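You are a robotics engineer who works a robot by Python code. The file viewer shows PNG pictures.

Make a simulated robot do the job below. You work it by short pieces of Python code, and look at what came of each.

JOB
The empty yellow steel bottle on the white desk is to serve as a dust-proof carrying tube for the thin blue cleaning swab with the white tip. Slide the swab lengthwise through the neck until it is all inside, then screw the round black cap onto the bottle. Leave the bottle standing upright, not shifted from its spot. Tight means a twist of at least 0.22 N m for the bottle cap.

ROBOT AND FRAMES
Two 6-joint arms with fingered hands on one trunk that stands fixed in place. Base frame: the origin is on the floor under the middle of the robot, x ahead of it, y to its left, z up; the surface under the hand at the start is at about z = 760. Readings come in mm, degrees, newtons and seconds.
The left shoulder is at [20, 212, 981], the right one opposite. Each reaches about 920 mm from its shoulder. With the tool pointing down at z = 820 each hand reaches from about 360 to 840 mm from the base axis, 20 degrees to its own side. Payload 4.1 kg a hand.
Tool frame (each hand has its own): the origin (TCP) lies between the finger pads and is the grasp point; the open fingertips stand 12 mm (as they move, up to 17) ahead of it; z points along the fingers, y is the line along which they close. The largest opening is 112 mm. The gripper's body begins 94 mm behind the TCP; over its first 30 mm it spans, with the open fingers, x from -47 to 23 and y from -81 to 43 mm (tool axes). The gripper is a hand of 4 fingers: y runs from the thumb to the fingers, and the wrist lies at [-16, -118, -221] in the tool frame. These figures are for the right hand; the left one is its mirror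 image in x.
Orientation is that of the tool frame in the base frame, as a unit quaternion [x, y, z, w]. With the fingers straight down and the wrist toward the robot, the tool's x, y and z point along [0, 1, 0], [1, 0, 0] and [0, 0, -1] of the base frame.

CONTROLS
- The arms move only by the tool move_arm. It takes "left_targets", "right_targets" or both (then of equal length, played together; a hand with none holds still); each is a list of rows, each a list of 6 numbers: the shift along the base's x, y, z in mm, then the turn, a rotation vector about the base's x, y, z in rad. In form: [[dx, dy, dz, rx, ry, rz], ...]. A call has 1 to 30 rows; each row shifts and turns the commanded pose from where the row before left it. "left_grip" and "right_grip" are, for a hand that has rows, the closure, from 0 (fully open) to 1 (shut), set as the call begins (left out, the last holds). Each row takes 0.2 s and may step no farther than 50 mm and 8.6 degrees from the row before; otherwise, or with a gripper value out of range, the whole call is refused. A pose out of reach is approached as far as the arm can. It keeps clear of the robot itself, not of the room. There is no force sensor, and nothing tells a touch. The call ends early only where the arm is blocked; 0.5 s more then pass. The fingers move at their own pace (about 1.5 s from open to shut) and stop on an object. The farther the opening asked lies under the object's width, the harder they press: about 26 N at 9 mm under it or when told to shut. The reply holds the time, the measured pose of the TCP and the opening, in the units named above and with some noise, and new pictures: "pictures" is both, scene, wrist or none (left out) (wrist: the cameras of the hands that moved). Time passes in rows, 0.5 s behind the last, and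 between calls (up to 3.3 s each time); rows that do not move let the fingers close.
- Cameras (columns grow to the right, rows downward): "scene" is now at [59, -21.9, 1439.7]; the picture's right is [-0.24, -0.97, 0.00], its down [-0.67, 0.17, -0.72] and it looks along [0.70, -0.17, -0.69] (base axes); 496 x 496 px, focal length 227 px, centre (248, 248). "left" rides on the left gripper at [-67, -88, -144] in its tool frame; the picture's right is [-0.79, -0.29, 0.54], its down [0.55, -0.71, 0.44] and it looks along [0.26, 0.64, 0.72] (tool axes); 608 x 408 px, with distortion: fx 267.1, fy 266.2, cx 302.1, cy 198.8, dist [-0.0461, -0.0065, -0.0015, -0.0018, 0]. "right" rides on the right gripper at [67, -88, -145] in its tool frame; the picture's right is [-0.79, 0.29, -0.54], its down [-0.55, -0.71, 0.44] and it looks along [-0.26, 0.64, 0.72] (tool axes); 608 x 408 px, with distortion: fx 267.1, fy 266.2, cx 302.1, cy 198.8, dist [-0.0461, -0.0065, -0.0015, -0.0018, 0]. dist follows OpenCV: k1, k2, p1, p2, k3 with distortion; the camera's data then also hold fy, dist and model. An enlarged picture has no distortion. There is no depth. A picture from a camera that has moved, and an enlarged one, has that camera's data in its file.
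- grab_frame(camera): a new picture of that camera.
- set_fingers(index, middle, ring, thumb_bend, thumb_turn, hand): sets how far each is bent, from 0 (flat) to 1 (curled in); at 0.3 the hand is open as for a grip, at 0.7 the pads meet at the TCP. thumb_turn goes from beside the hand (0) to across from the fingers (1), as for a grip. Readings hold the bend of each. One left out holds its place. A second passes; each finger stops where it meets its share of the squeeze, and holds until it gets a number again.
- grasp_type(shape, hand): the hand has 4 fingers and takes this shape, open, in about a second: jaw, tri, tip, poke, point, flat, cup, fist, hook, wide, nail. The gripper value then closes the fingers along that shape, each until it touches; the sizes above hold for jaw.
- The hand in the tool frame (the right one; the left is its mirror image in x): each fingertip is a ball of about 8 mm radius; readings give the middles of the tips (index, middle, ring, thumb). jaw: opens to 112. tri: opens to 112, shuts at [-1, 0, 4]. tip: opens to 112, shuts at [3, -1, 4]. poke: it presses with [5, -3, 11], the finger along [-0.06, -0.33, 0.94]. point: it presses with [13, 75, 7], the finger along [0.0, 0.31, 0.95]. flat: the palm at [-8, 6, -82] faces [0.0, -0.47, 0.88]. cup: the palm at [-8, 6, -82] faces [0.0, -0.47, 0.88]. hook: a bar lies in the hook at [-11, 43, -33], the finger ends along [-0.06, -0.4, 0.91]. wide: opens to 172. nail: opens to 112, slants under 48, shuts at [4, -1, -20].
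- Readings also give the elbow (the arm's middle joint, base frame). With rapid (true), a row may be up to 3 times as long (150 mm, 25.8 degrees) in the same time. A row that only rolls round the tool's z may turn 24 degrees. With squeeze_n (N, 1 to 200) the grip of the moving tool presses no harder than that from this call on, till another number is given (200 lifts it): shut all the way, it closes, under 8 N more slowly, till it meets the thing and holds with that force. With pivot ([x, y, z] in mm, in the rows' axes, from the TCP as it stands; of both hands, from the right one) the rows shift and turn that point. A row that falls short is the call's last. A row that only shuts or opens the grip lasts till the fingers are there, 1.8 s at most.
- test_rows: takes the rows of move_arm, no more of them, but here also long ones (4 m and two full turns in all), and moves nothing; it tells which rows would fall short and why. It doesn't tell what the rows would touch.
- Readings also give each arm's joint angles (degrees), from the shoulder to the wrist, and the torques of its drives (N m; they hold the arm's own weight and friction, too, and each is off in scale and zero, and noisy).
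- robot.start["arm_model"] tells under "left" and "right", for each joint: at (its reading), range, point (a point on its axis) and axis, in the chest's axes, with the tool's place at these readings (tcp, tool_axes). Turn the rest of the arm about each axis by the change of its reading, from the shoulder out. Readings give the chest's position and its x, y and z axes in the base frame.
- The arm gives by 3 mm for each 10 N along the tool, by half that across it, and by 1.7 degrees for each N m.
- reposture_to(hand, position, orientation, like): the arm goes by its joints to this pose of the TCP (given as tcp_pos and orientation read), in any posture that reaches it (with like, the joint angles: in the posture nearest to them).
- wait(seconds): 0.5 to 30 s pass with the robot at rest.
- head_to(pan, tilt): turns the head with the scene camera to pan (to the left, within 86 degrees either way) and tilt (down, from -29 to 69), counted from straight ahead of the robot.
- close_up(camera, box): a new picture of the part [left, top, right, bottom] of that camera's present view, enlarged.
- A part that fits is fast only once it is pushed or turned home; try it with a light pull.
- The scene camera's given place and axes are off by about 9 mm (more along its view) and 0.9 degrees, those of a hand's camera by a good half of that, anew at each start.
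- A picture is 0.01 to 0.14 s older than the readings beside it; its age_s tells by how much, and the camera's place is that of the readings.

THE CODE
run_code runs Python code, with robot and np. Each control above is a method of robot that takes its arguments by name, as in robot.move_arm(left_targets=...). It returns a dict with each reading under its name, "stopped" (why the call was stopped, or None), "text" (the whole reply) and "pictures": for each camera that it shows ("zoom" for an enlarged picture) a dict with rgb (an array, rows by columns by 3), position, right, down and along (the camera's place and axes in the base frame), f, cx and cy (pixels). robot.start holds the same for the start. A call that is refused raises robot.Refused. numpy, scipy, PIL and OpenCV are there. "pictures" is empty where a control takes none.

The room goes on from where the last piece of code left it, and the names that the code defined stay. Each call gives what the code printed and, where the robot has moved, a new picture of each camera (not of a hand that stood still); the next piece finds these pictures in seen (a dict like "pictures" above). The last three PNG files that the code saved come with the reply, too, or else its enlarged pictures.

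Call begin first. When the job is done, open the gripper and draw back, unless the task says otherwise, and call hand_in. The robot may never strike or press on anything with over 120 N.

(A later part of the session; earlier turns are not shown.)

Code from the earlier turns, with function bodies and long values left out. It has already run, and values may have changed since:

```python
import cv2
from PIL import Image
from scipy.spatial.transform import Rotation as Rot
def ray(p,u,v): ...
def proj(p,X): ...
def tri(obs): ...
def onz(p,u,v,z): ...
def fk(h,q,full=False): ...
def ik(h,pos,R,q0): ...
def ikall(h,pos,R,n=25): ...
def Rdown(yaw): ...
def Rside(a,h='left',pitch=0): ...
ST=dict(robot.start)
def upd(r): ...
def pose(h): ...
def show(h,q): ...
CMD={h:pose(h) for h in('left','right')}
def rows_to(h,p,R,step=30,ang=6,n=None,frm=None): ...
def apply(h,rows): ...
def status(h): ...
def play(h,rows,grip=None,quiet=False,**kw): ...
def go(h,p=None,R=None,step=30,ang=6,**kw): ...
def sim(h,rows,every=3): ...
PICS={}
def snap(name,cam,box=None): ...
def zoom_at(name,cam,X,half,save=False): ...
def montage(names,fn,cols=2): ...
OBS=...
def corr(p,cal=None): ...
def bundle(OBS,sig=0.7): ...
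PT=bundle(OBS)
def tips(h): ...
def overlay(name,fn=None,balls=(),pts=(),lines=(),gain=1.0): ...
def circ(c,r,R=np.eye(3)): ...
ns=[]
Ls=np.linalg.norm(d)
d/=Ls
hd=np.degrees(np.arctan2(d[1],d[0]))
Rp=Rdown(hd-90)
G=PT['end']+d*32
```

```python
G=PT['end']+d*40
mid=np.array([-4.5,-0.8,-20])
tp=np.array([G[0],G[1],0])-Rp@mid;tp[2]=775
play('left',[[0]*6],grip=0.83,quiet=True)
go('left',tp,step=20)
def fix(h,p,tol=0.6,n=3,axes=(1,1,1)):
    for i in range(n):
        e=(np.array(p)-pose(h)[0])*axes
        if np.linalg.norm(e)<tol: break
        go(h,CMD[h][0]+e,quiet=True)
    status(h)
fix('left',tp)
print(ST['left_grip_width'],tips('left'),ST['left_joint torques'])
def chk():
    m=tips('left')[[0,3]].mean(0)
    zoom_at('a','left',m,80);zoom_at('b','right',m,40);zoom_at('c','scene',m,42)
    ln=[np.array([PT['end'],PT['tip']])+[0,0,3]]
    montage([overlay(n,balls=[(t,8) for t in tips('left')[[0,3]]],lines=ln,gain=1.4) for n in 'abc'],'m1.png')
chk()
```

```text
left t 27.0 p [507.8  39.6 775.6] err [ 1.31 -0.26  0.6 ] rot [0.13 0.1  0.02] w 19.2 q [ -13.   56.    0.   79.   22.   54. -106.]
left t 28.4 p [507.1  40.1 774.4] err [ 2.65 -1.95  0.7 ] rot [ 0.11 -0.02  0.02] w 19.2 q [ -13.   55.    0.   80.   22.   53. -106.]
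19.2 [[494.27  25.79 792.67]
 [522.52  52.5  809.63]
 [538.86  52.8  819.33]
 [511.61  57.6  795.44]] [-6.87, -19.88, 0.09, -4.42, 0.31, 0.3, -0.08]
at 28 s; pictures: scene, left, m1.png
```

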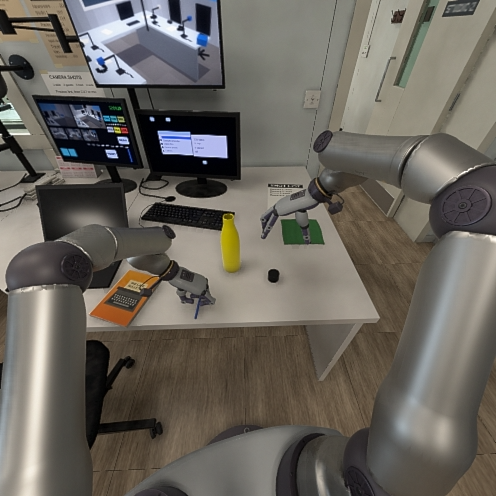

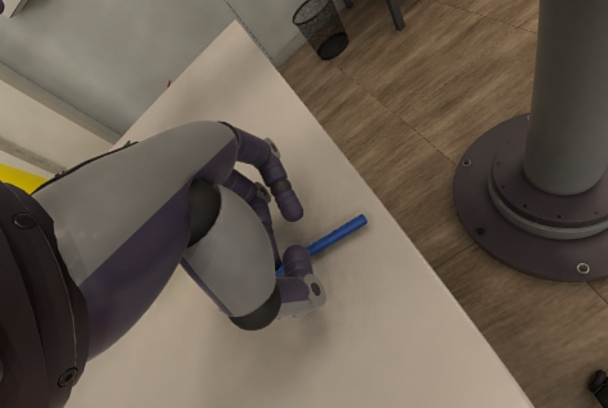

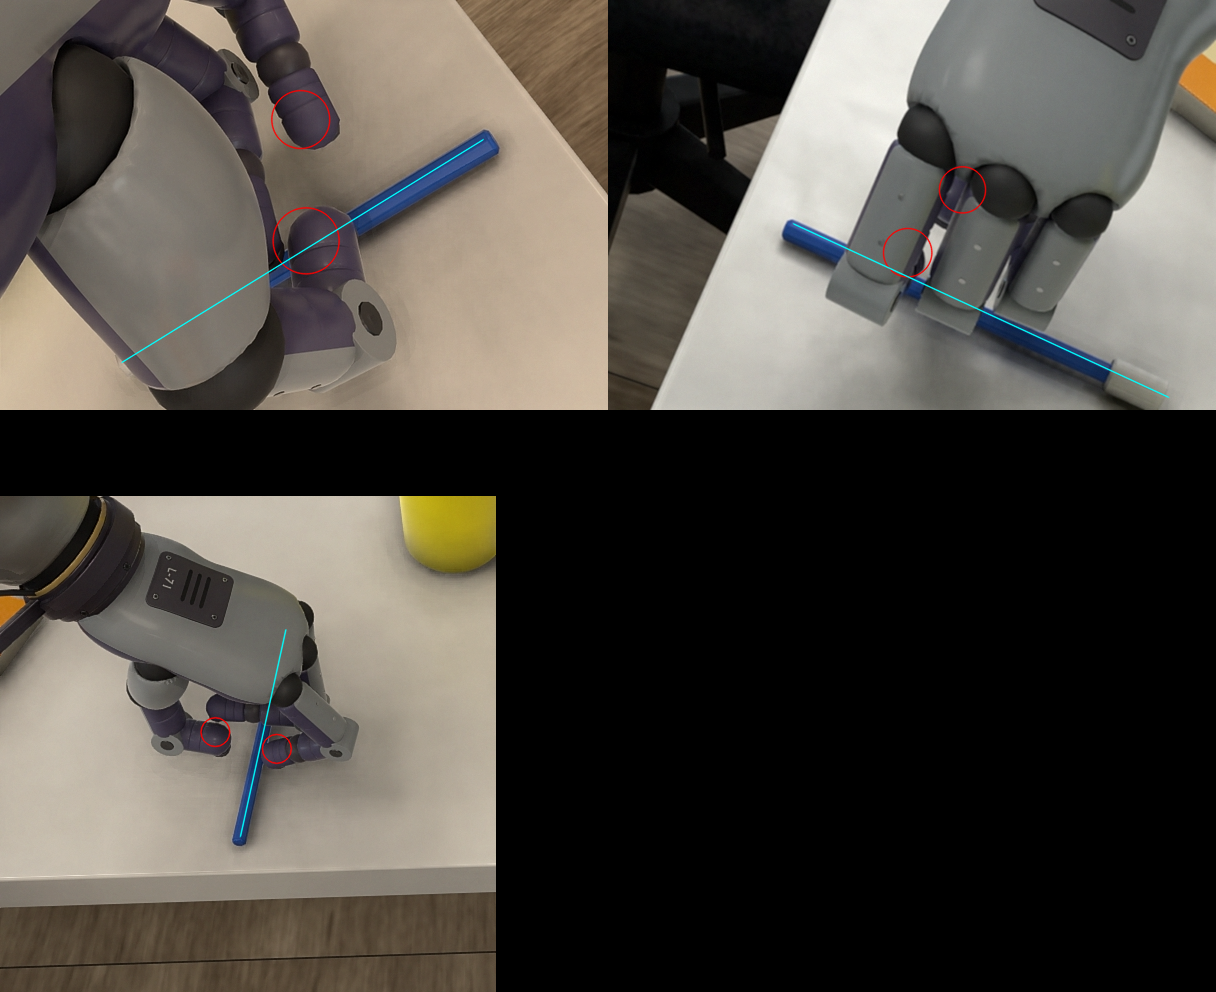

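```python
go('left',[tp[0],tp[1],762],step=7)
for z in(758,755,753,751,749,747,745):
    c=CMD['left'][0].copy();c[2]=z;go('left',c,quiet=True)
    p=pose('left')[0];print(z,p,p[2]-z,ST['left_joint torques'],ST['left_grip_width'],np.array(ST['left_fingertips'])[[0,3],2])
    if ST['left_joint torques'][1]>-17 or p[2]-z>2.2: break
chk()
```

```text
left t 29.2 p [507.4  38.7 762.8] err [ 0.91 -1.16  0.8 ] rot [0.13 0.1  0.02] w 19.2 q [ -13.   57.    0.   79.   22.   53. -107.]
758 [507.3  38.3 759.5] 1.5 [-6.95, -19.5, 0.09, -4.76, 0.16, 0.51, 0.01] 19.2 [-18.3 -21. ]
755 [505.9  39.7 755.3] 0.2999999999999545 [-6.83, -19.95, 0.09, -4.53, 0.33, 0.37, -0.07] 19.2 [-18.3 -21. ]
753 [507.   37.9 753.9] 0.8999999999999773 [-6.95, -19.5, 0.1, -4.52, 0.25, 0.37, -0.04] 19.2 [-18.3 -21. ]
751 [506.7  38.7 751.2] 0.20000000000004547 [-6.77, -20.0, 0.16, -4.51, 0.32, 0.32, -0.06] 19.2 [-18.3 -21. ]
749 [506.8  38.7 750.2] 1.2000000000000455 [-6.85, -19.86, 0.15, -4.47, 0.3, 0.37, -0.03] 19.2 [-18.3 -21. ]
747 [504.7  38.1 749.1] 2.1000000000000227 [-6.66, -19.08, 0.15, -3.71, 0.14, 0.44, -0.05] 19.4 [-20.1 -21. ]
745 [504.7  38.4 748.8] 3.7999999999999545 [-5.18, -17.19, 0.16, -3.47, -0.76, -0.03, -0.15] 19.5 [-20.1 -21. ]
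at 33 s; pictures: scene, left, m1.png
```

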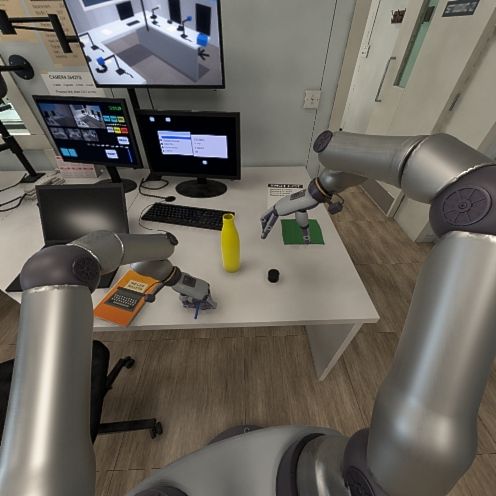

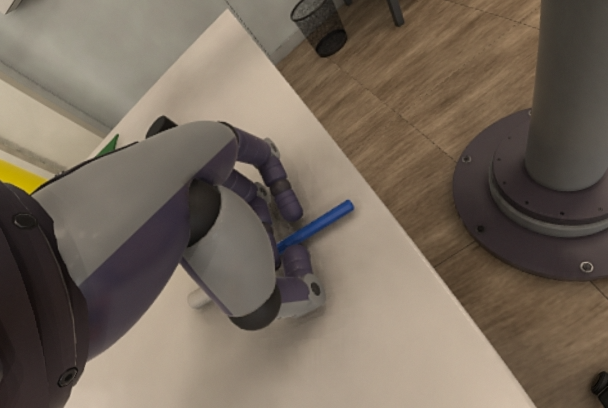

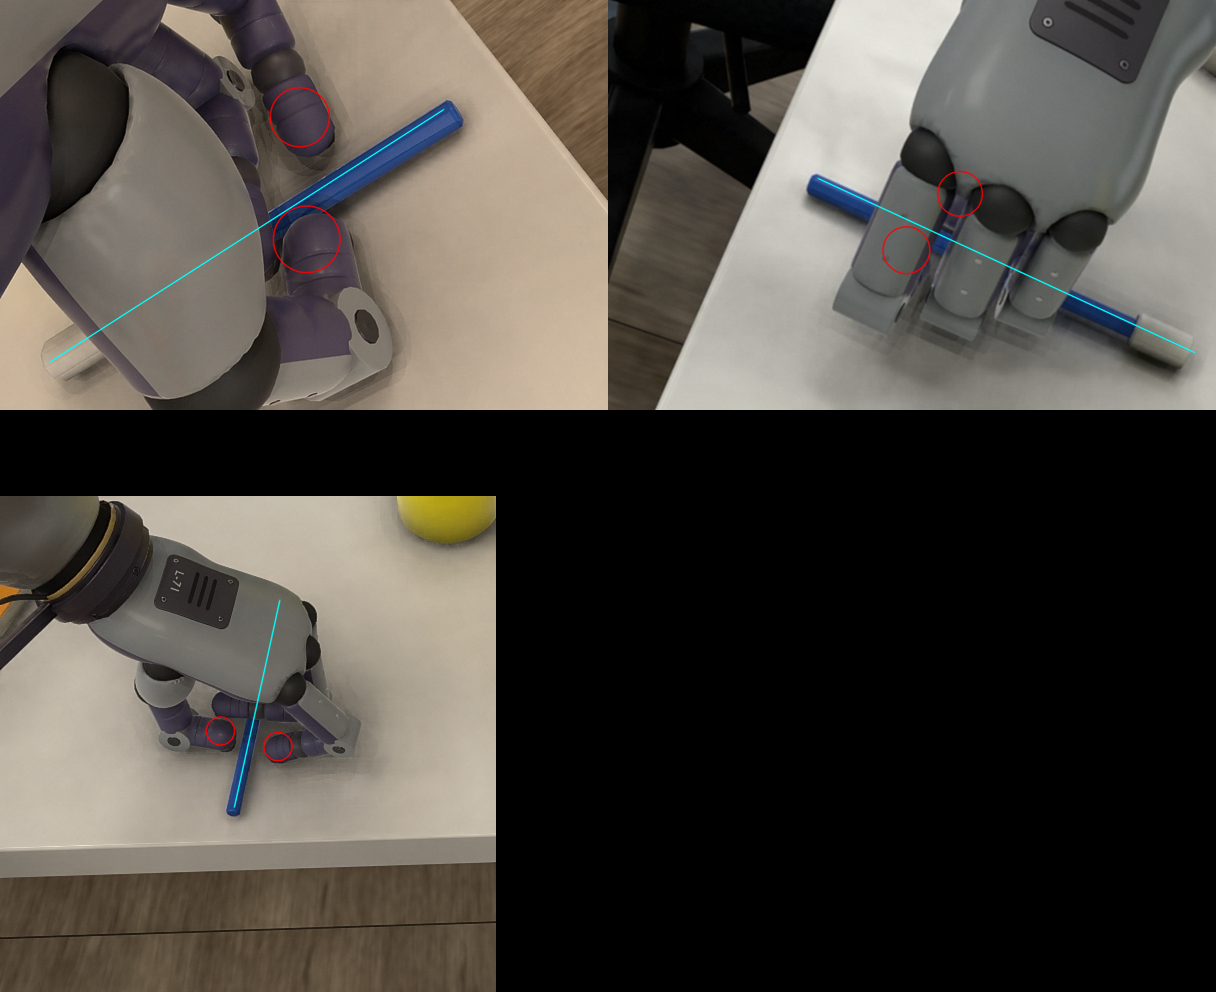

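```python
play('left',[[0.5,1.0,1.5,0,0,0]])
play('left',[[0]*6],grip=1.0,squeeze_n=5)
upd(robot.wait(seconds=1));print(ST['left_grip_width'],ST['left_fingertips'],ST['left_joint torques'])
zoom_at('a0','left',tips('left')[[0,3]].mean(0),80)
play('left',[[0,0,4,0,0,0]]*2+[[0,0,8,0,0,0]]*4)
print(ST['left_grip_width'],ST['left_fingertips'])
m=tips('left')[[0,3]].mean(0)
zoom_at('a','left',m,80);zoom_at('b','right',m,50);zoom_at('c','scene',m,42)
montage([overlay(n,gain=1.4) for n in ['a0','a','b','c']],'m1.png')
```

```text
left t 33.8 p [507.4  39.  749.4] err [ 0.41 -1.86  2.9 ] rot [-0.11  0.02  0.13] w 20.0 q [ -12.   58.    0.   79.   22.   52. -108.]
left t 34.9 p [505.9  39.6 746.5] err [-1.09 -1.26  0.  ] rot [ 0.11 -0.02  0.02] w 6.5 q [ -12.   58.    0.   79.   22.   52. -108.]
4.3 [[-6.8, 6.6, -19.4], [10.8, -20.3, -50.0], [26.6, -24.2, -59.7], [-0.9, -11.0, -21.2]] [-6.32, -18.26, 0.04, -3.99, -0.1, 0.18, -0.1]
left t 37.3 p [506.5  39.9 785.8] err [-0.49 -0.96 -0.7 ] rot [ 0.1  -0.13  0.02] w 3.8 q [ -14.   54.    0.   79.   22.   54. -105.]
3.8 [[-6.8, 6.6, -19.4], [11.1, -20.6, -50.9], [28.4, -24.3, -61.2], [-0.9, -11.0, -21.2]]
at 37 s; pictures: scene, left, m1.png
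```

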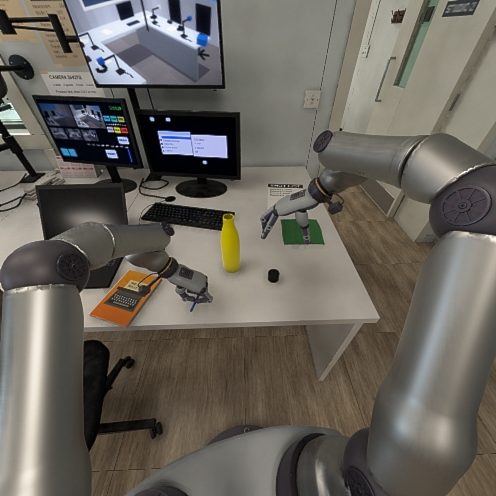

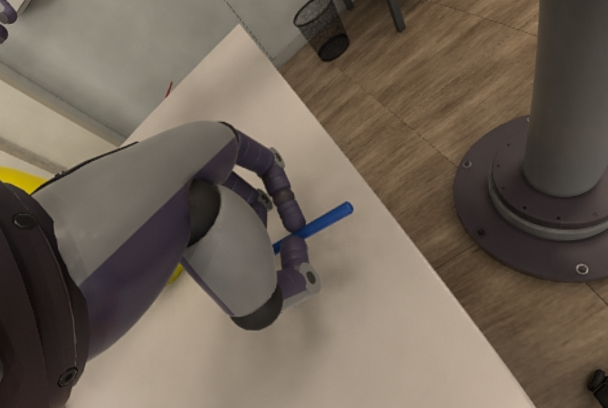

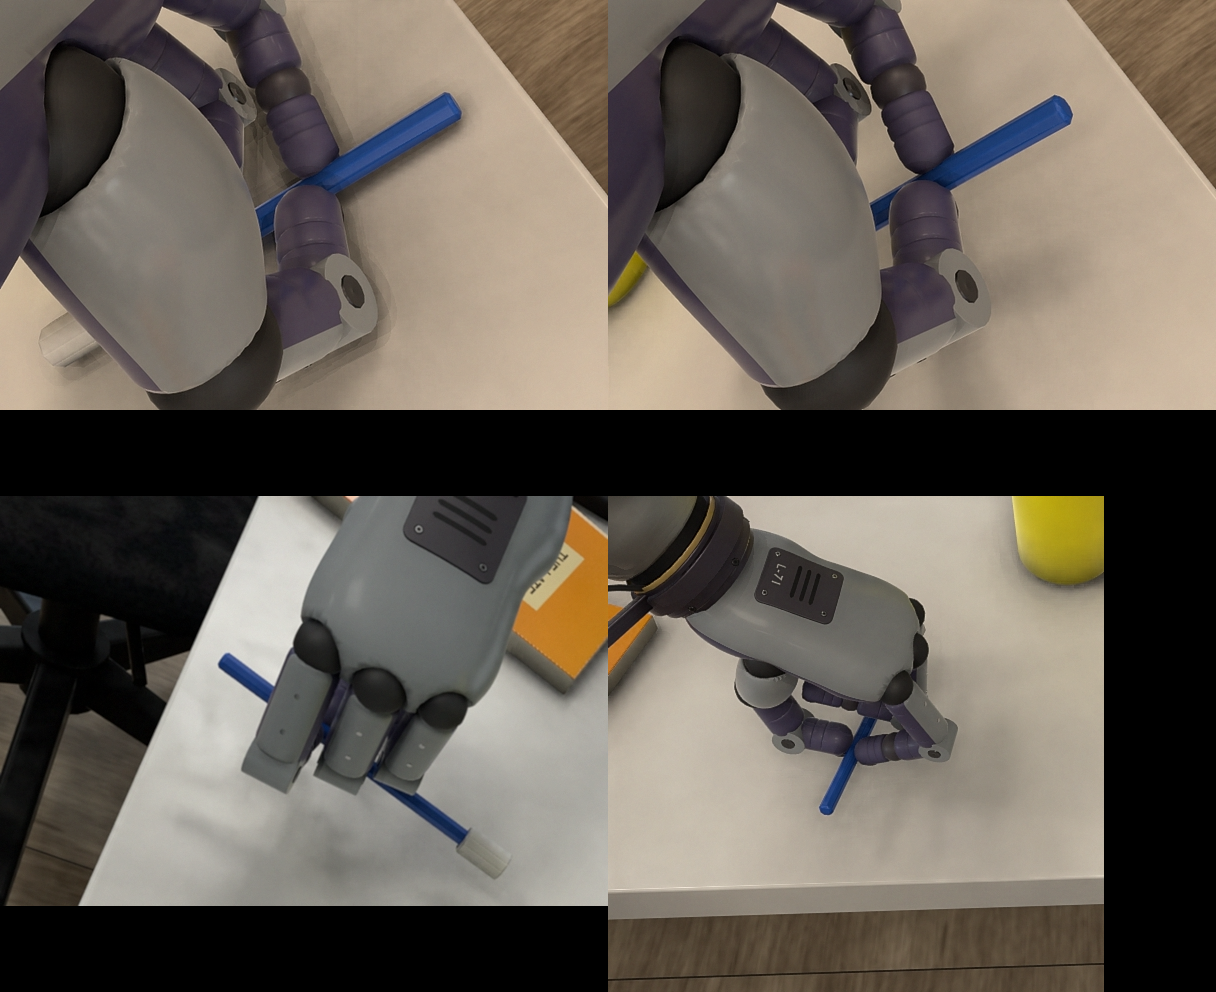

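```python
go('left',[520,45,900],step=10)
print(ST['left_grip_width'],ST['left_fingertips'])
m=tips('left')[[0,3]].mean(0)+[30,-10,0]
zoom_at('a','left',m,100);zoom_at('b','right',m,70);zoom_at('c','scene',m,45)
montage([overlay(n,gain=1.3) for n in ['a','b','c']],'m1.png')
for a in(-80,-100):
    print(a);sim('left',rows_to('left',[540,40,950],Rside(a),ang=5))
```

```text
left t 40.1 p [521.8  42.8 902.9] err [ 1.8 -2.2  2.9] rot [ 0.1  -0.13  0.02] w 3.6 q [-17.  48.   0.  69.  19.  70. -95.]
3.6 [[-6.6, 5.7, -20.5], [11.3, -19.5, -52.3], [27.6, -24.1, -61.7], [0.2, -10.9, -20.8]]
-80
0 [521.  45. 902.] e0.0  q [-15.  48.   0.  67.  22.  71. -94.] elbow [ 309.  214. 1215.] wrist [ 574.  166. 1116.]
3 [523.  44. 907.] e0.0  q [-10.  49.   0.  65.  31.  74. -89.] elbow [ 319.  233. 1201.] wrist [ 582.  201. 1095.]
6 [525.  44. 912.] e0.0  q [ -6.  50.   0.  65.  40.  74. -85.] elbow [ 324.  254. 1190.] wrist [ 581.  232. 1069.]
9 [527.  43. 918.] e0.0  q [ -2.  50.   0.  68.  49.  72. -81.] elbow [ 325.  275. 1184.] wrist [ 570.  258. 1041.]
12 [529.  43. 923.] e0.0  q [  2.  49.   0.  73.  59.  70. -79.] elbow [ 323.  296. 1180.] wrist [ 551.  277. 1013.]
15 [531.  42. 929.] e0.0  q [  5.  48.   0.  80.  69.  67. -79.] elbow [ 318.  314. 1178.] wrist [524. 287. 986.]
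18 [534.  42. 934.] e0.0  q [  8.  47.   0.  87.  81.  64. -80.] elbow [ 313.  329. 1178.] wrist [491. 288. 963.]
21 [536.  41. 939.] e0.0  q [ 10.  46.   0.  96.  93.  63. -82.] elbow [ 308.  340. 1178.] wrist [456. 279. 946.]
24 [538.  41. 945.] e0.0  q [ 11.  46.   0. 106. 107.  63. -85.] elbow [ 304.  347. 1179.] wrist [420. 262. 936.]
27 [540.  40. 950.] e0.0  q [ 11.  45.   0. 115. 122.  65. -88.] elbow [ 303.  346. 1182.] wrist [385. 238. 933.]
-100
0 [521.  45. 902.] e0.0  q [-15.  49.   0.  66.  22.  72. -93.] elbow [ 311.  212. 1212.] wrist [ 577.  164. 1116.]
3 [523.  44. 908.] e0.0  q [-11.  51.   0.  61.  30.  78. -86.] elbow [ 326.  226. 1191.] wrist [ 594.  196. 1096.]
6 [526.  44. 914.] e0.0  q [ -7.  53.   0.  58.  38.  80. -79.] elbow [ 336.  243. 1174.] wrist [ 601.  225. 1071.]
9 [528.  43. 920.] e0.0  q [ -3.  54.   0.  59.  46.  80. -72.] elbow [ 340.  262. 1162.] wrist [ 598.  251. 1042.]
12 [530.  42. 926.] e0.0  q [  1.  54.   0.  62.  54.  78. -67.] elbow [ 340.  282. 1156.] wrist [ 585.  272. 1013.]
15 [533.  42. 932.] e0.0  q [  4.  53.   0.  69.  63.  75. -63.] elbow [ 336.  300. 1155.] wrist [563. 286. 986.]
18 [535.  41. 938.] e0.0  q [  7.  52.   0.  76.  72.  72. -61.] elbow [ 330.  316. 1157.] wrist [533. 292. 962.]
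21 [538.  41. 944.] e0.0  q [  9.  50.   0.  85.  82.  68. -60.] elbow [ 323.  329. 1161.] wrist [499. 289. 944.]
24 [540.  40. 950.] e0.0  q [ 10.  49.   0.  94.  93.  65. -60.] elbow [ 316.  339. 1167.] wrist [462. 279. 933.]
at 40 s; pictures: scene, left, m1.png
```

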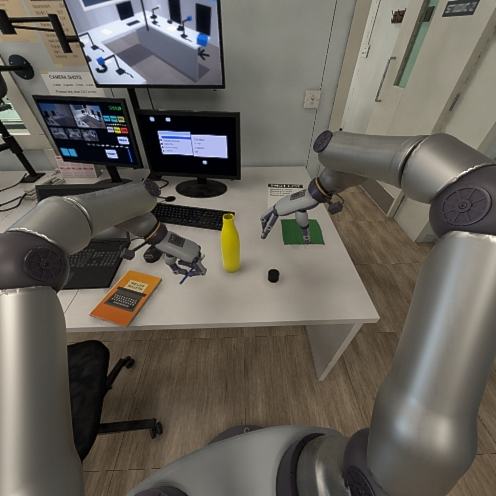

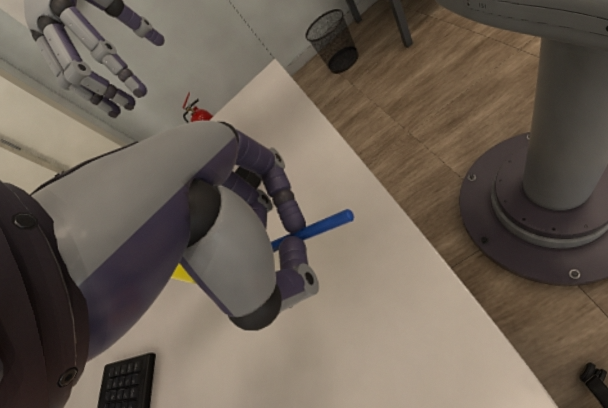

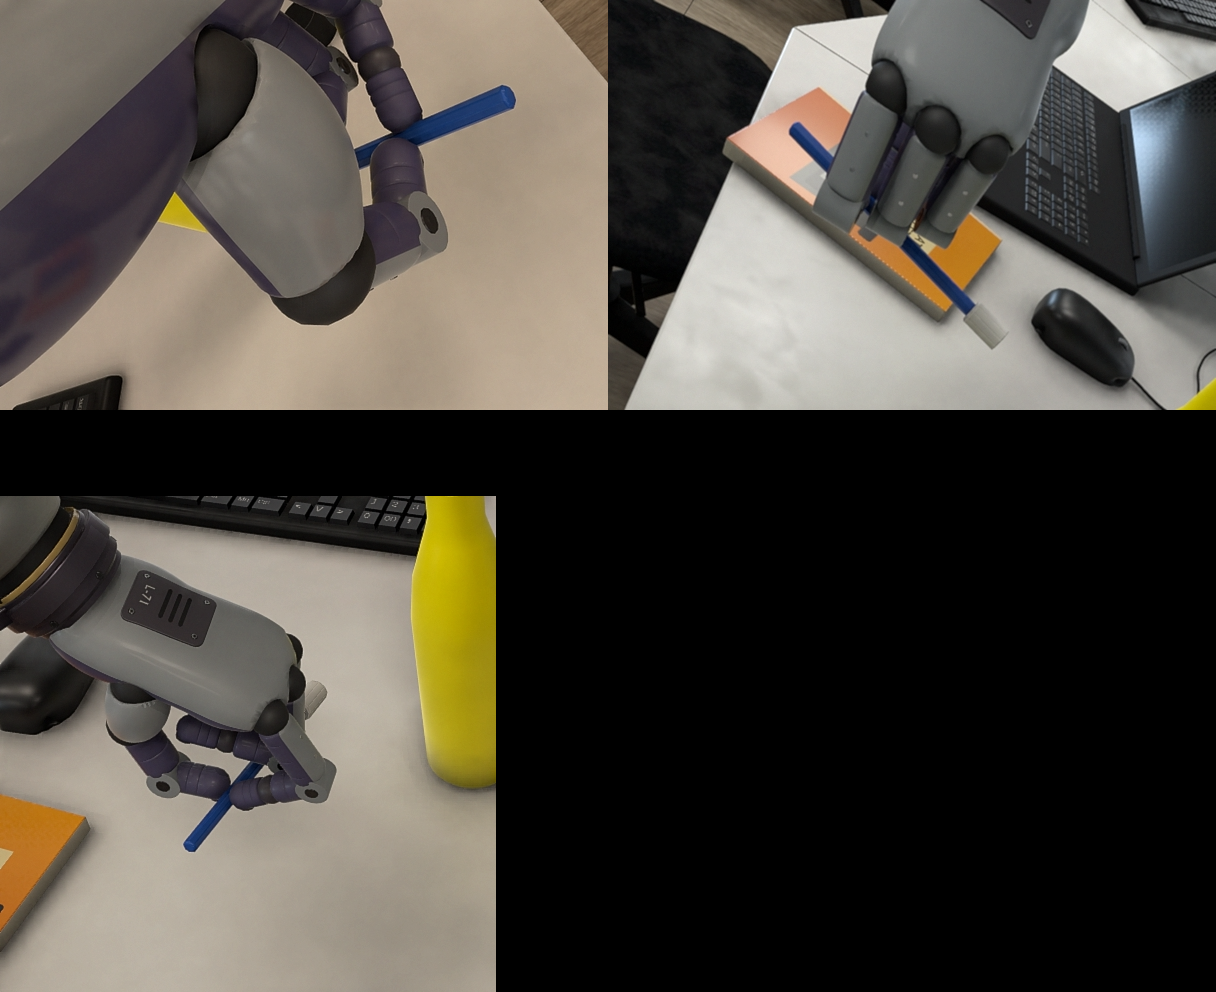

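```python
def T(*obs): return tri([(corr(PICS[n]),u,v) for n,u,v in obs])
def totool(h,X):
    p,R=pose(h);return (np.array(X)-p)@R
e,er=T(('a',508,97),('b',797-608,128),('c',190,846-496));t,tr=T(('b',1000-608,341),('c',319,686-496))
print(e,er,t,tr,np.linalg.norm(t-e));print(totool('left',e),totool('left',t))
dd=totool('left',t)-totool('left',e);print(np.degrees(np.arctan2(dd[1],dd[0])),np.degrees(np.arctan2(dd[2],np.hypot(dd[0],dd[1]))))
zoom_at('a','left',tips('left')[[0,3]].mean(0),36);zoom_at('c','scene',tips('left')[[0,3]].mean(0),20)
montage([overlay(n,gain=1.7) for n in ['a','c']],'m1.png')
```

```text
[484.73  68.52 920.35] [0.94 0.11 0.86] [599.67  -7.99 903.17] [1.2 1.2] 139.14397810122583
[-42.78 -14.3  -17.49] [89.01 26.86 -0.18]
17.34304175506 7.145854805374412
at 40 s; pictures: m1.png
```

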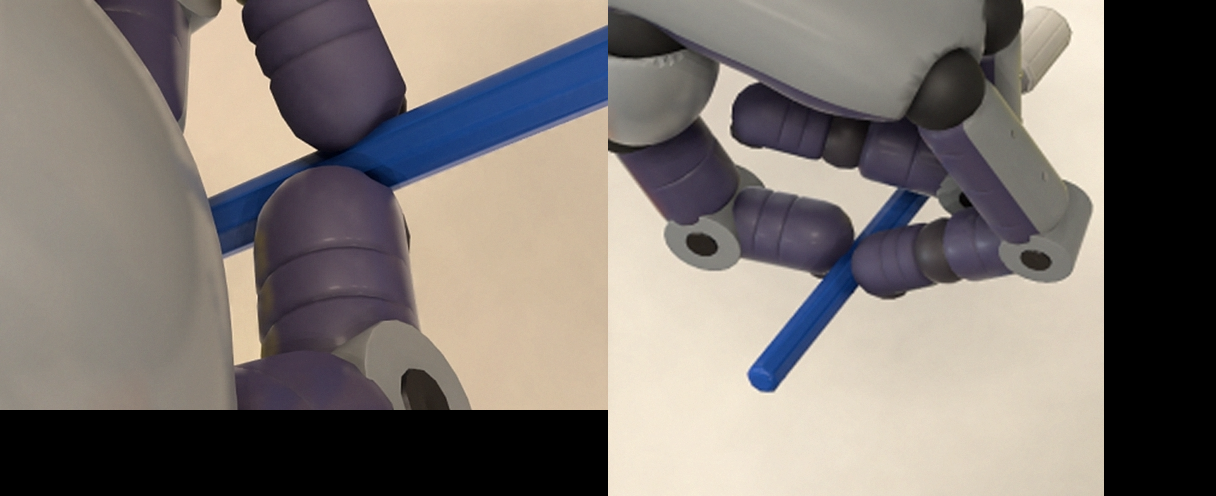

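```python
def pinchview(n):
    p,R=pose('left');return zoom_at(n,'left',p+R@np.array([-15,-4,-15]),50)
pinchview('p0')
go('left',[545,45,800],step=10);pinchview('p1');print(ST['left_grip_width'],ST['left_fingertips'])
upd(robot.wait(seconds=5));pinchview('p2');print(ST['left_grip_width'],ST['left_fingertips'])
upd(robot.wait(seconds=5));pinchview('p3');print(ST['left_grip_width'],ST['left_fingertips'])
montage([overlay(n,gain=1.5) for n in ['p0','p1','p2','p3']],'m1.png')
```

```text
left t 42.8 p [546.4  43.3 801.8] err [ 1.4 -1.7  1.8] rot [ 0.11 -0.02  0.02] w 3.6 q [ -13.   58.    0.   66.   20.   63. -102.]
3.6 [[-6.6, 5.7, -20.5], [11.3, -19.5, -52.3], [27.6, -24.1, -61.7], [0.2, -10.9, -20.8]]
3.6 [[-6.6, 5.7, -20.5], [11.3, -19.5, -52.3], [27.6, -24.1, -61.7], [0.2, -10.9, -20.8]]
3.4 [[-7.5, 6.7, -20.1], [11.3, -19.5, -52.3], [27.6, -24.1, -61.7], [-1.2, -10.4, -21.2]]
at 53 s; pictures: scene, left, m1.png
```

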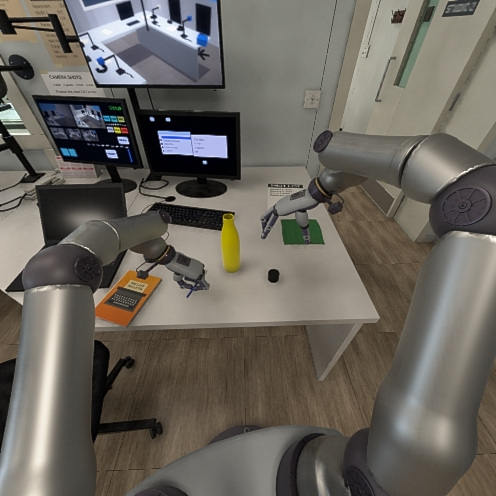

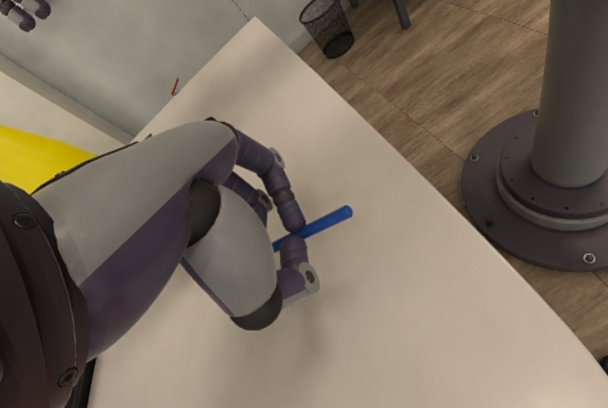

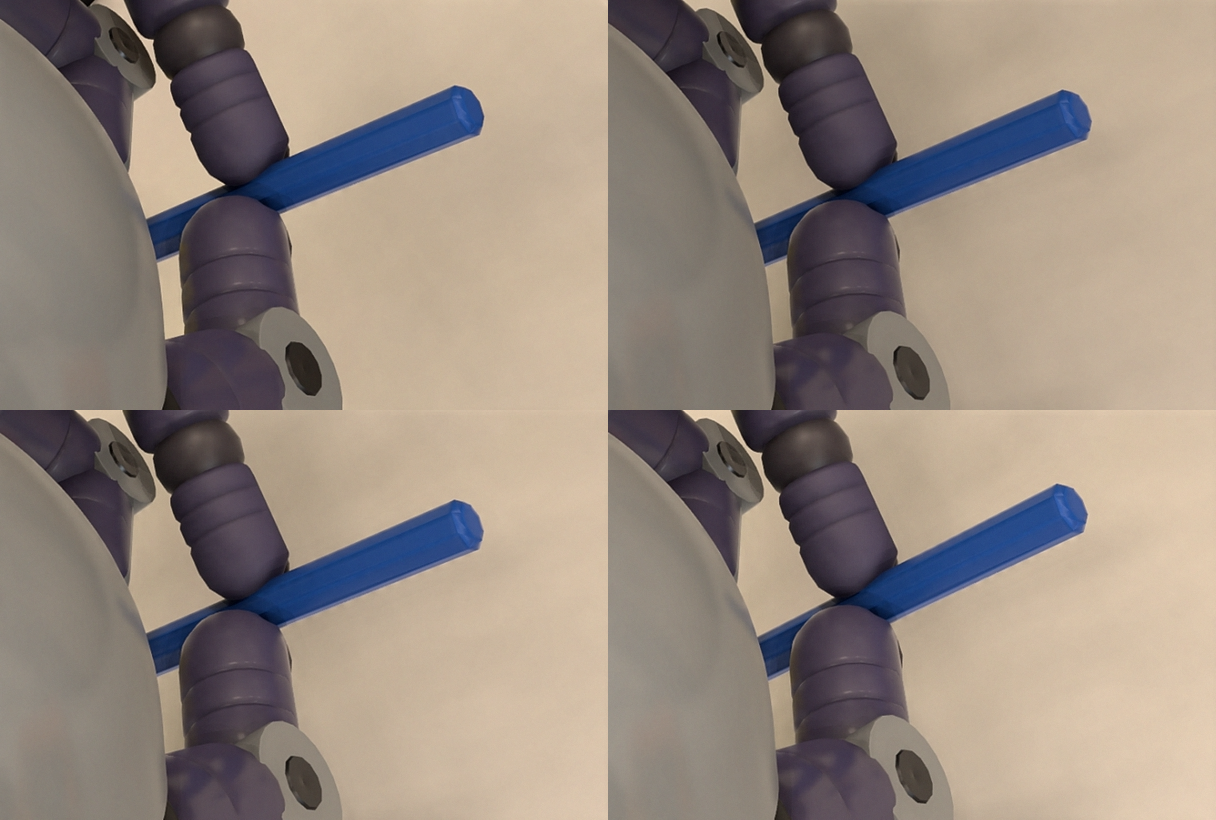

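```python
def align(a,b):
    a=a/np.linalg.norm(a);b=np.array(b,float)/np.linalg.norm(b);c=np.cross(a,b);s=np.linalg.norm(c)
    return Rot.from_rotvec(c/s*np.arctan2(s,a@b)).as_matrix() if s>1e-9 else np.eye(3)
s=np.array([0.94,0.29,0.18]);R0=Rside(-90);Ri=align(R0@s,[0,0,-1])@R0
go('right',[520,-280,1090],Rdown(40))
go('left',[545,45,880],step=12)
rl=rows_to('left',[570,40,980],Ri,ang=4.5);sim('left',rl,6)
play('left',rl);print(ST['left_grip_width'],ST['left_fingertips'])
m=tips('left')[[0,3]].mean(0)+[0,0,-30]
pinchview('a');zoom_at('b','right',m,70);zoom_at('c','scene',m,45)
montage([overlay(n,gain=1.3) for n in ['a','b','c']],'m1.png')
```

```text
right t 54.0 p [ 516.2 -279.9 1091.2] err [-3.8  0.1  1.2] rot [ 0.15  0.31 -0.16] w 111.6 q [ -4.  15.   0.  78.   4.  59. -42.]
left t 55.8 p [547.2  42.8 880.6] err [ 2.2 -2.2  0.6] rot [ 0.1  -0.13  0.02] w 2.9 q [-16.  53.   0.  62.  19.  72. -96.]
0 [546.  45. 883.] e0.0  q [-14.  54.   0.  60.  21.  74. -93.] elbow [ 329.  203. 1188.] wrist [ 599.  162. 1099.]
6 [551.  44. 903.] e0.0  q [ -9.  55.   0.  54.  32.  78. -76.] elbow [ 341.  228. 1168.] wrist [ 613.  210. 1081.]
12 [555.  43. 922.] e0.0  q [ -4.  53.   0.  58.  43.  73. -61.] elbow [ 337.  259. 1168.] wrist [ 599.  250. 1058.]
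18 [560.  42. 941.] e0.0  q [  0.  49.   0.  69.  55.  64. -50.] elbow [ 321.  289. 1185.] wrist [ 563.  274. 1038.]
24 [565.  41. 961.] e0.0  q [  2.  43.   0.  83.  68.  52. -41.] elbow [ 297.  309. 1210.] wrist [ 512.  277. 1029.]
30 [570.  40. 980.] e0.0  q [  2.  36.   0.  96.  84.  40. -33.] elbow [ 267.  316. 1238.] wrist [ 458.  258. 1039.]
left t 62.9 p [570.   37.2 977.2] err [ 0.  -2.8 -2.8] rot [0.22 0.06 0.21] w 2.9 q [  2.  36.   0.  96.  86.  39. -34.]
2.9 [[-7.5, 6.7, -20.1], [11.3, -19.5, -52.3], [27.6, -24.1, -61.7], [-1.2, -10.4, -21.2]]
at 63 s; pictures: scene, right, left, m1.png
```

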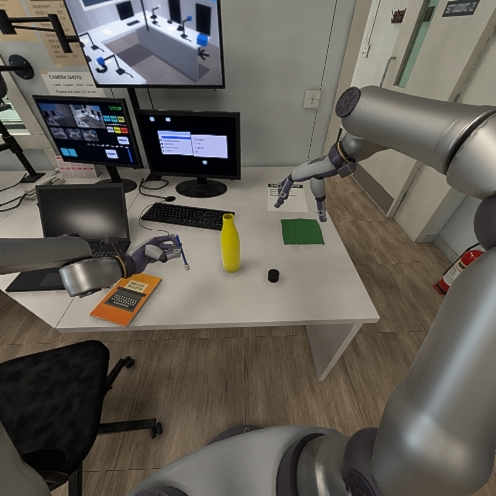

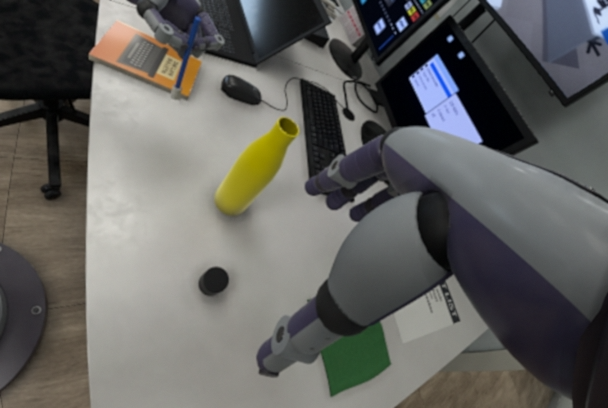

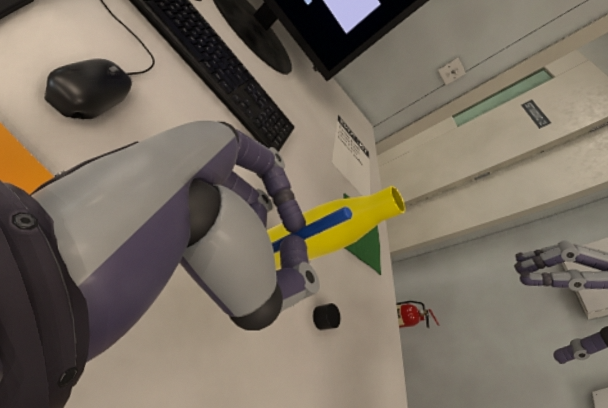

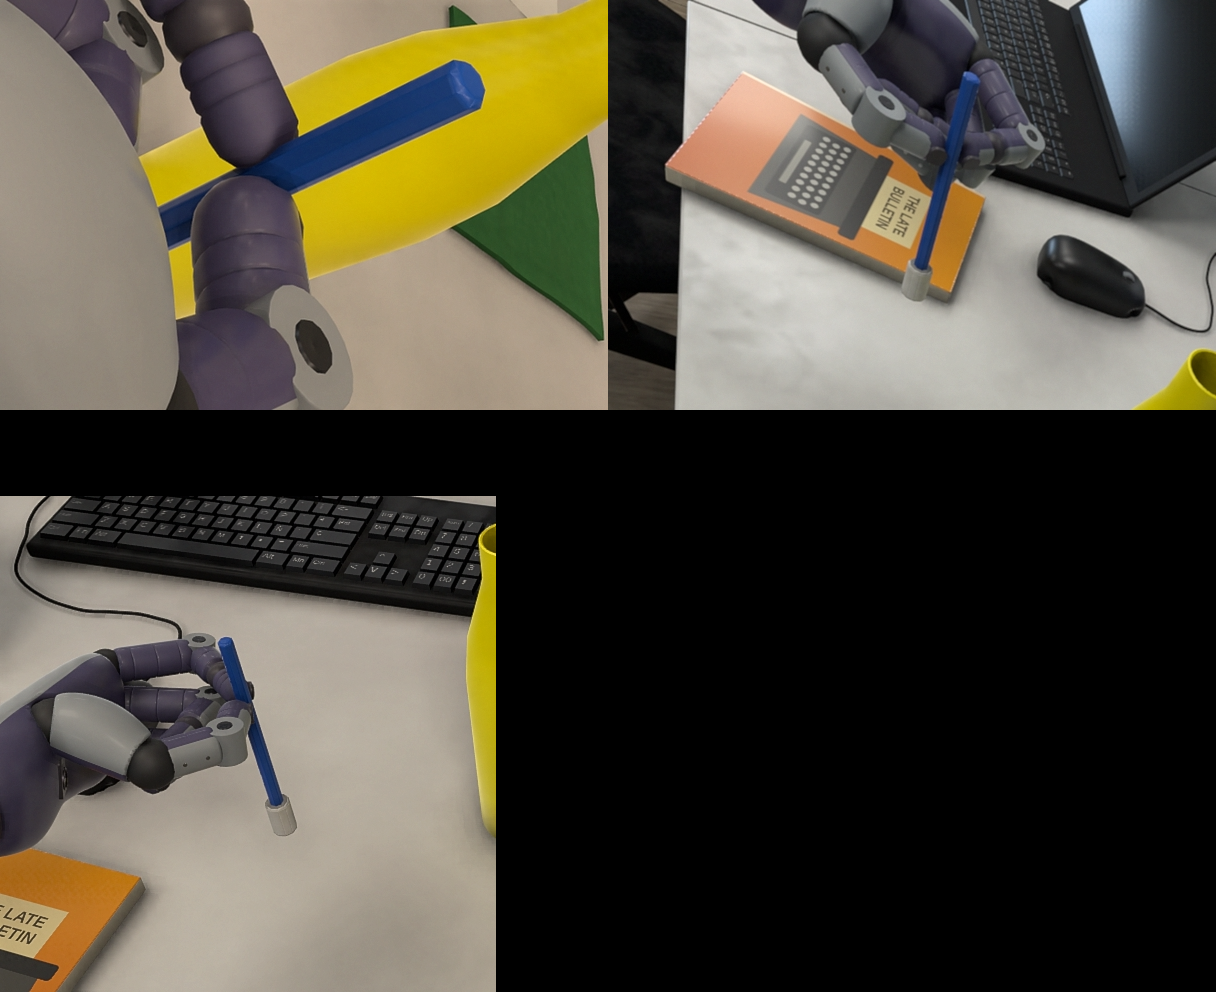

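```python
for n in 'abc': PICS[n+'4']=PICS[n]
e,er=T(('a',466,86),('b',971-608,77),('c',226,642-496));t,tr=T(('b',914-608,294),('c',285,828-496))
print(e,er,t,tr,np.linalg.norm(t-e));print(totool('left',e),totool('left',t))
zoom_at('L4mouth','left',PT['mouth'],36);zoom_at('L4cap','left',PT['captop'],36);zoom_at('R4mouth','right',PT['mouth'],36);zoom_at('R4cap','right',PT['captop'],36)
montage([overlay(n,gain=1.5,lines=[circ(PT['mouth'],17.7),circ(PT['captop'],21)]) for n in ['L4mouth','L4cap','R4mouth','R4cap']],'m1.png')
```

```text
[ 568.95   51.06 1025.93] [2.7  2.26 1.68] [568.7   49.8  881.81] [0.58 0.58] 144.12182447641018
[-42.92 -14.75 -22.55] [92.24 26.91  5.17]
at 63 s; pictures: m1.png
```

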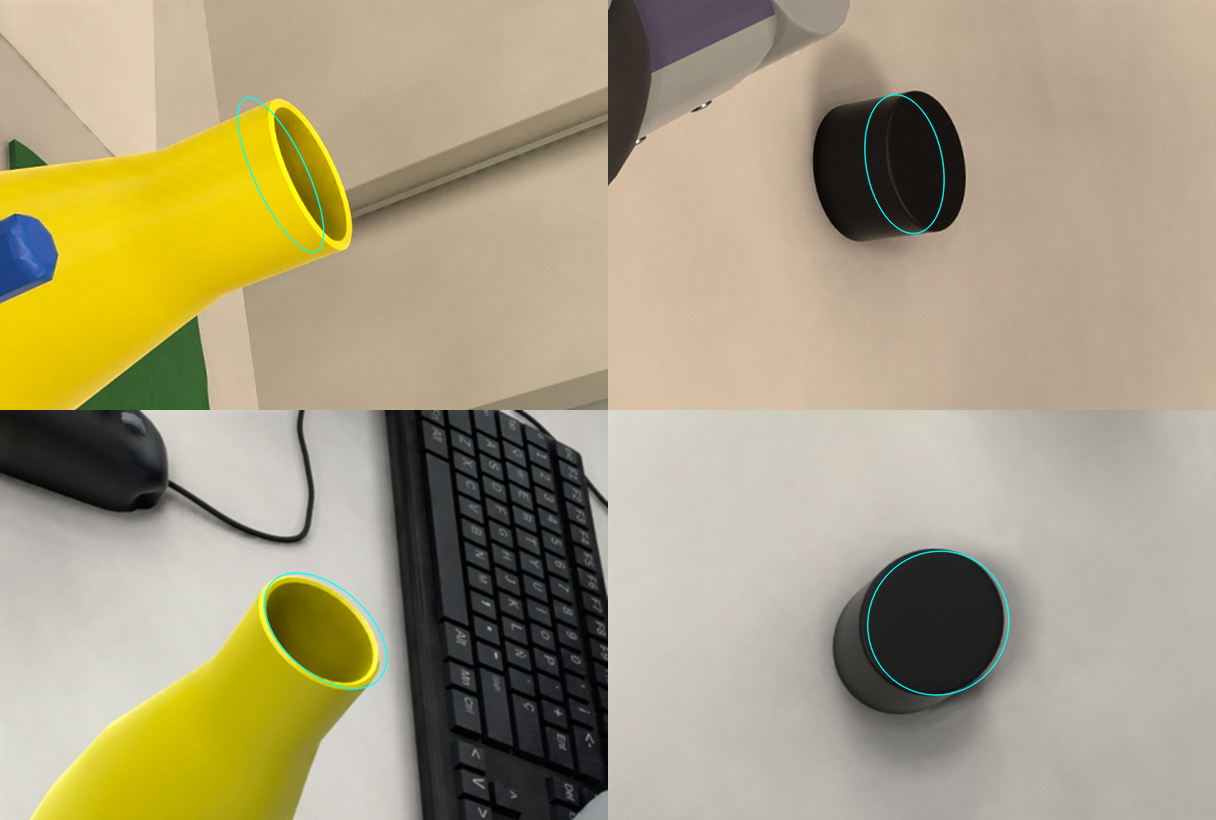

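```python
OBS['mouth']+=[('L4mouth',310,174),('R4mouth',319,222.5)]
OBS['captop']+=[('L4cap',319,161.5),('R4cap',325.5,211.5)]
OBS['e4']=[('a4',466,86),('b4',363,77),('c4',226,146)];OBS['t4']=[('b4',306,294),('c4',285,332)]
PT=bundle(OBS)
print(totool('left',PT['e4']),totool('left',PT['t4']))
```

```text
mouth S0 [-0.22 -0.27]
mouth R0 [1.06 0.85]
mouth L0 [-1.16  0.14]
mouth R1mouth [-1.1   0.09]
mouth R2mouth [-0.4   0.69]
mouth L2mouth [-0.04 -0.22]
mouth L4mouth [ 0.03 -0.05]
mouth R4mouth [ 1.22 -0.49]
captop S0 [0.1  0.79]
captop R0 [ 0.95 -0.13]
captop L0 [0.07 0.42]
captop R1cap [-0.45 -0.48]
captop R2cap [-0.15 -0.15]
captop L2cap [ 0.21 -0.4 ]
captop L4cap [-0.35  0.48]
captop R4cap [ 1.28 -0.09]
end S0 [ 0.38 -0.38]
end R0 [ 0.52 -0.01]
end L0 [0.3  0.69]
end R1swab [-0.74 -0.32]
end L1swab [0.19 1.11]
end L2swab [-0.19 -0.7 ]
junc S0 [-0.77  0.57]
junc R0 [1.07 0.64]
junc L0 [ 0.45 -0.46]
junc R1swab [-0.51  0.5 ]
junc R2swab [-0.73 -0.46]
junc L2swab [-0.75 -0.23]
tip S0 [ 0.39 -1.11]
tip R0 [-0.01 -0.95]
tip L0 [-0.26 -1.14]
tip R1swab [-0.41  1.34]
tip R2swab [-1.   -0.79]
tip L2swab [ 1.38 -0.1 ]
e4 a4 [-0.05  0.25]
e4 b4 [ 0.41 -0.18]
e4 c4 [-0.04  0.17]
t4 b4 [ 0.16 -0.17]
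t4 c4 [0.11 0.19]
scene [-0.49  2.97  2.53 -0.    0.16  0.44] [3.74 3.59 2.4  0.26 0.27 0.18]
left [ -1.42   2.84 -12.82  -0.34  -0.02   0.05] [0.86 0.87 1.02 0.1  0.11 0.11]
right [-4.92 -3.55 -6.23  0.06  0.46  0.24] [0.9  1.06 1.04 0.13 0.11 0.11]
mouth [ 654.19 -104.95 1004.53] [0.67 0.57 0.69]
captop [ 560.99 -244.96  791.09] [0.47 0.51 0.86]
end [464.3   53.27 763.87] [0.51 0.51 1.2 ]
junc [577.69  20.27 765.82] [0.66 0.53 1.22]
tip [599.2   13.57 765.35] [0.69 0.54 1.22]
e4 [ 570.76   53.12 1027.61] [0.81 0.91 0.82]
t4 [569.11  49.89 886.43] [1.12 1.04 1.53]
[-44.65 -13.44 -24.92] [87.8  25.96  4.23]
at 63 s; pictures: none, as the robot has not moved
```

```python
eT=totool('left',PT['e4']);tT=totool('left',PT['t4']);M=PT['mouth'].copy()
Ri=align(CMD['left'][1]@(tT-eT),[0,0,-1])@CMD['left'][1]
over=M+[0,0,28]-Ri@tT;print(over)
p1=np.array([585,20,over[2]+5]);r1=rows_to('left',p1,Ri,step=15);r2=rows_to('left',over,Ri,step=12,frm=(p1,Ri))
sim('left',r1+r2+rows_to('left',over-[0,0,85],Ri,step=15,frm=(over,Ri)),4)
print(robot.test_rows(left_targets=[[float(x) for x in r] for r in r1+r2])['text'])
```

```text
[ 653.97 -119.71 1122.99]
0 [571.  38. 993.] e0.0  q [  1.  35.   0.  95.  83.  39. -30.] elbow [ 261.  313. 1245.] wrist [ 459.  256. 1052.]
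4 [ 577.   31. 1047.] e0.0  q [ -4.  31.   0.  91.  74.  37. -16.] elbow [ 238.  302. 1268.] wrist [ 465.  248. 1108.]
8 [ 582.   24. 1101.] e0.0  q [-8. 27.  0. 86. 63. 35. -1.] elbow [ 220.  292. 1284.] wrist [ 470.  240. 1163.]
12 [ 596.   -1. 1127.] e0.0  q [-13.  29.   0.  81.  56.  34.   9.] elbow [ 223.  274. 1286.] wrist [ 483.  214. 1190.]
16 [ 617.  -44. 1126.] e0.0  q [-17.  34.   0.  76.  53.  31.  14.] elbow [ 245.  246. 1275.] wrist [ 504.  171. 1189.]
20 [ 638.  -87. 1124.] e0.0  q [-21.  39.   0.  69.  49.  29.  21.] elbow [ 265.  214. 1261.] wrist [ 526.  128. 1187.]
24 [ 654. -120. 1109.] e0.0  q [-23.  45.   0.  64.  48.  27.  23.] elbow [ 283.  189. 1243.] wrist [ 542.   96. 1172.]
28 [ 654. -120. 1052.] e0.0  q [-20.  48.   0.  68.  61.  26.   6.] elbow [ 300.  194. 1225.] wrist [ 542.   96. 1115.]
29 [ 654. -120. 1038.] e0.0  q [-19.  49.   0.  68.  65.  25.   2.] elbow [ 304.  195. 1219.] wrist [ 542.   96. 1101.]
every row is in reach
left fingertips at the last pose, as now bent (base frame): [[664.0, -103.0, 1132.0], [634.0, -69.0, 1129.0], [626.0, -56.0, 1117.0], [645.0, -102.0, 1132.0]]
at 63 s; pictures: scene
```

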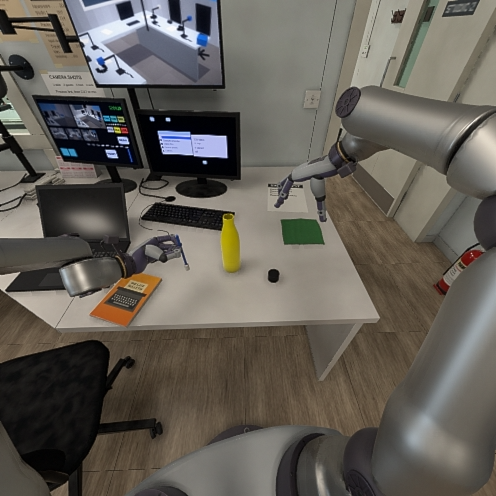

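```python
play('left',r1+r2);fix('left',over,tol=1.0,n=2)
def swabview():
    p,R=pose('left');e=p+R@eT;t=p+R@tT;m=(t+M)/2+[0,0,20];print('pred',e,t)
    zoom_at('b','right',m,60);zoom_at('c','scene',m,36);pinchview('a')
    montage([overlay(n,gain=1.3,pts=[e,t],lines=[circ(M,17.7)]) for n in ['b','c','a']],'m1.png')
swabview()
```

```text
left t 68.1 p [ 654.2 -121.2 1123.9] err [ 0.23 -1.49  0.91] rot [-0.14 -0.03 -0.21] w 2.9 q [-24.  44.   0.  63.  45.  28.  26.]
left t 69.3 p [ 656.1 -120.3 1122.5] err [ 2.89 -1.58 -0.27] rot [-0.06  0.01 -0.04] w 2.9 q [-24.  44.   0.  63.  45.  28.  26.]
pred [ 656.35 -105.49 1173.25] [ 656.31 -105.63 1032.02]
at 69 s; pictures: scene, left, m1.png
```

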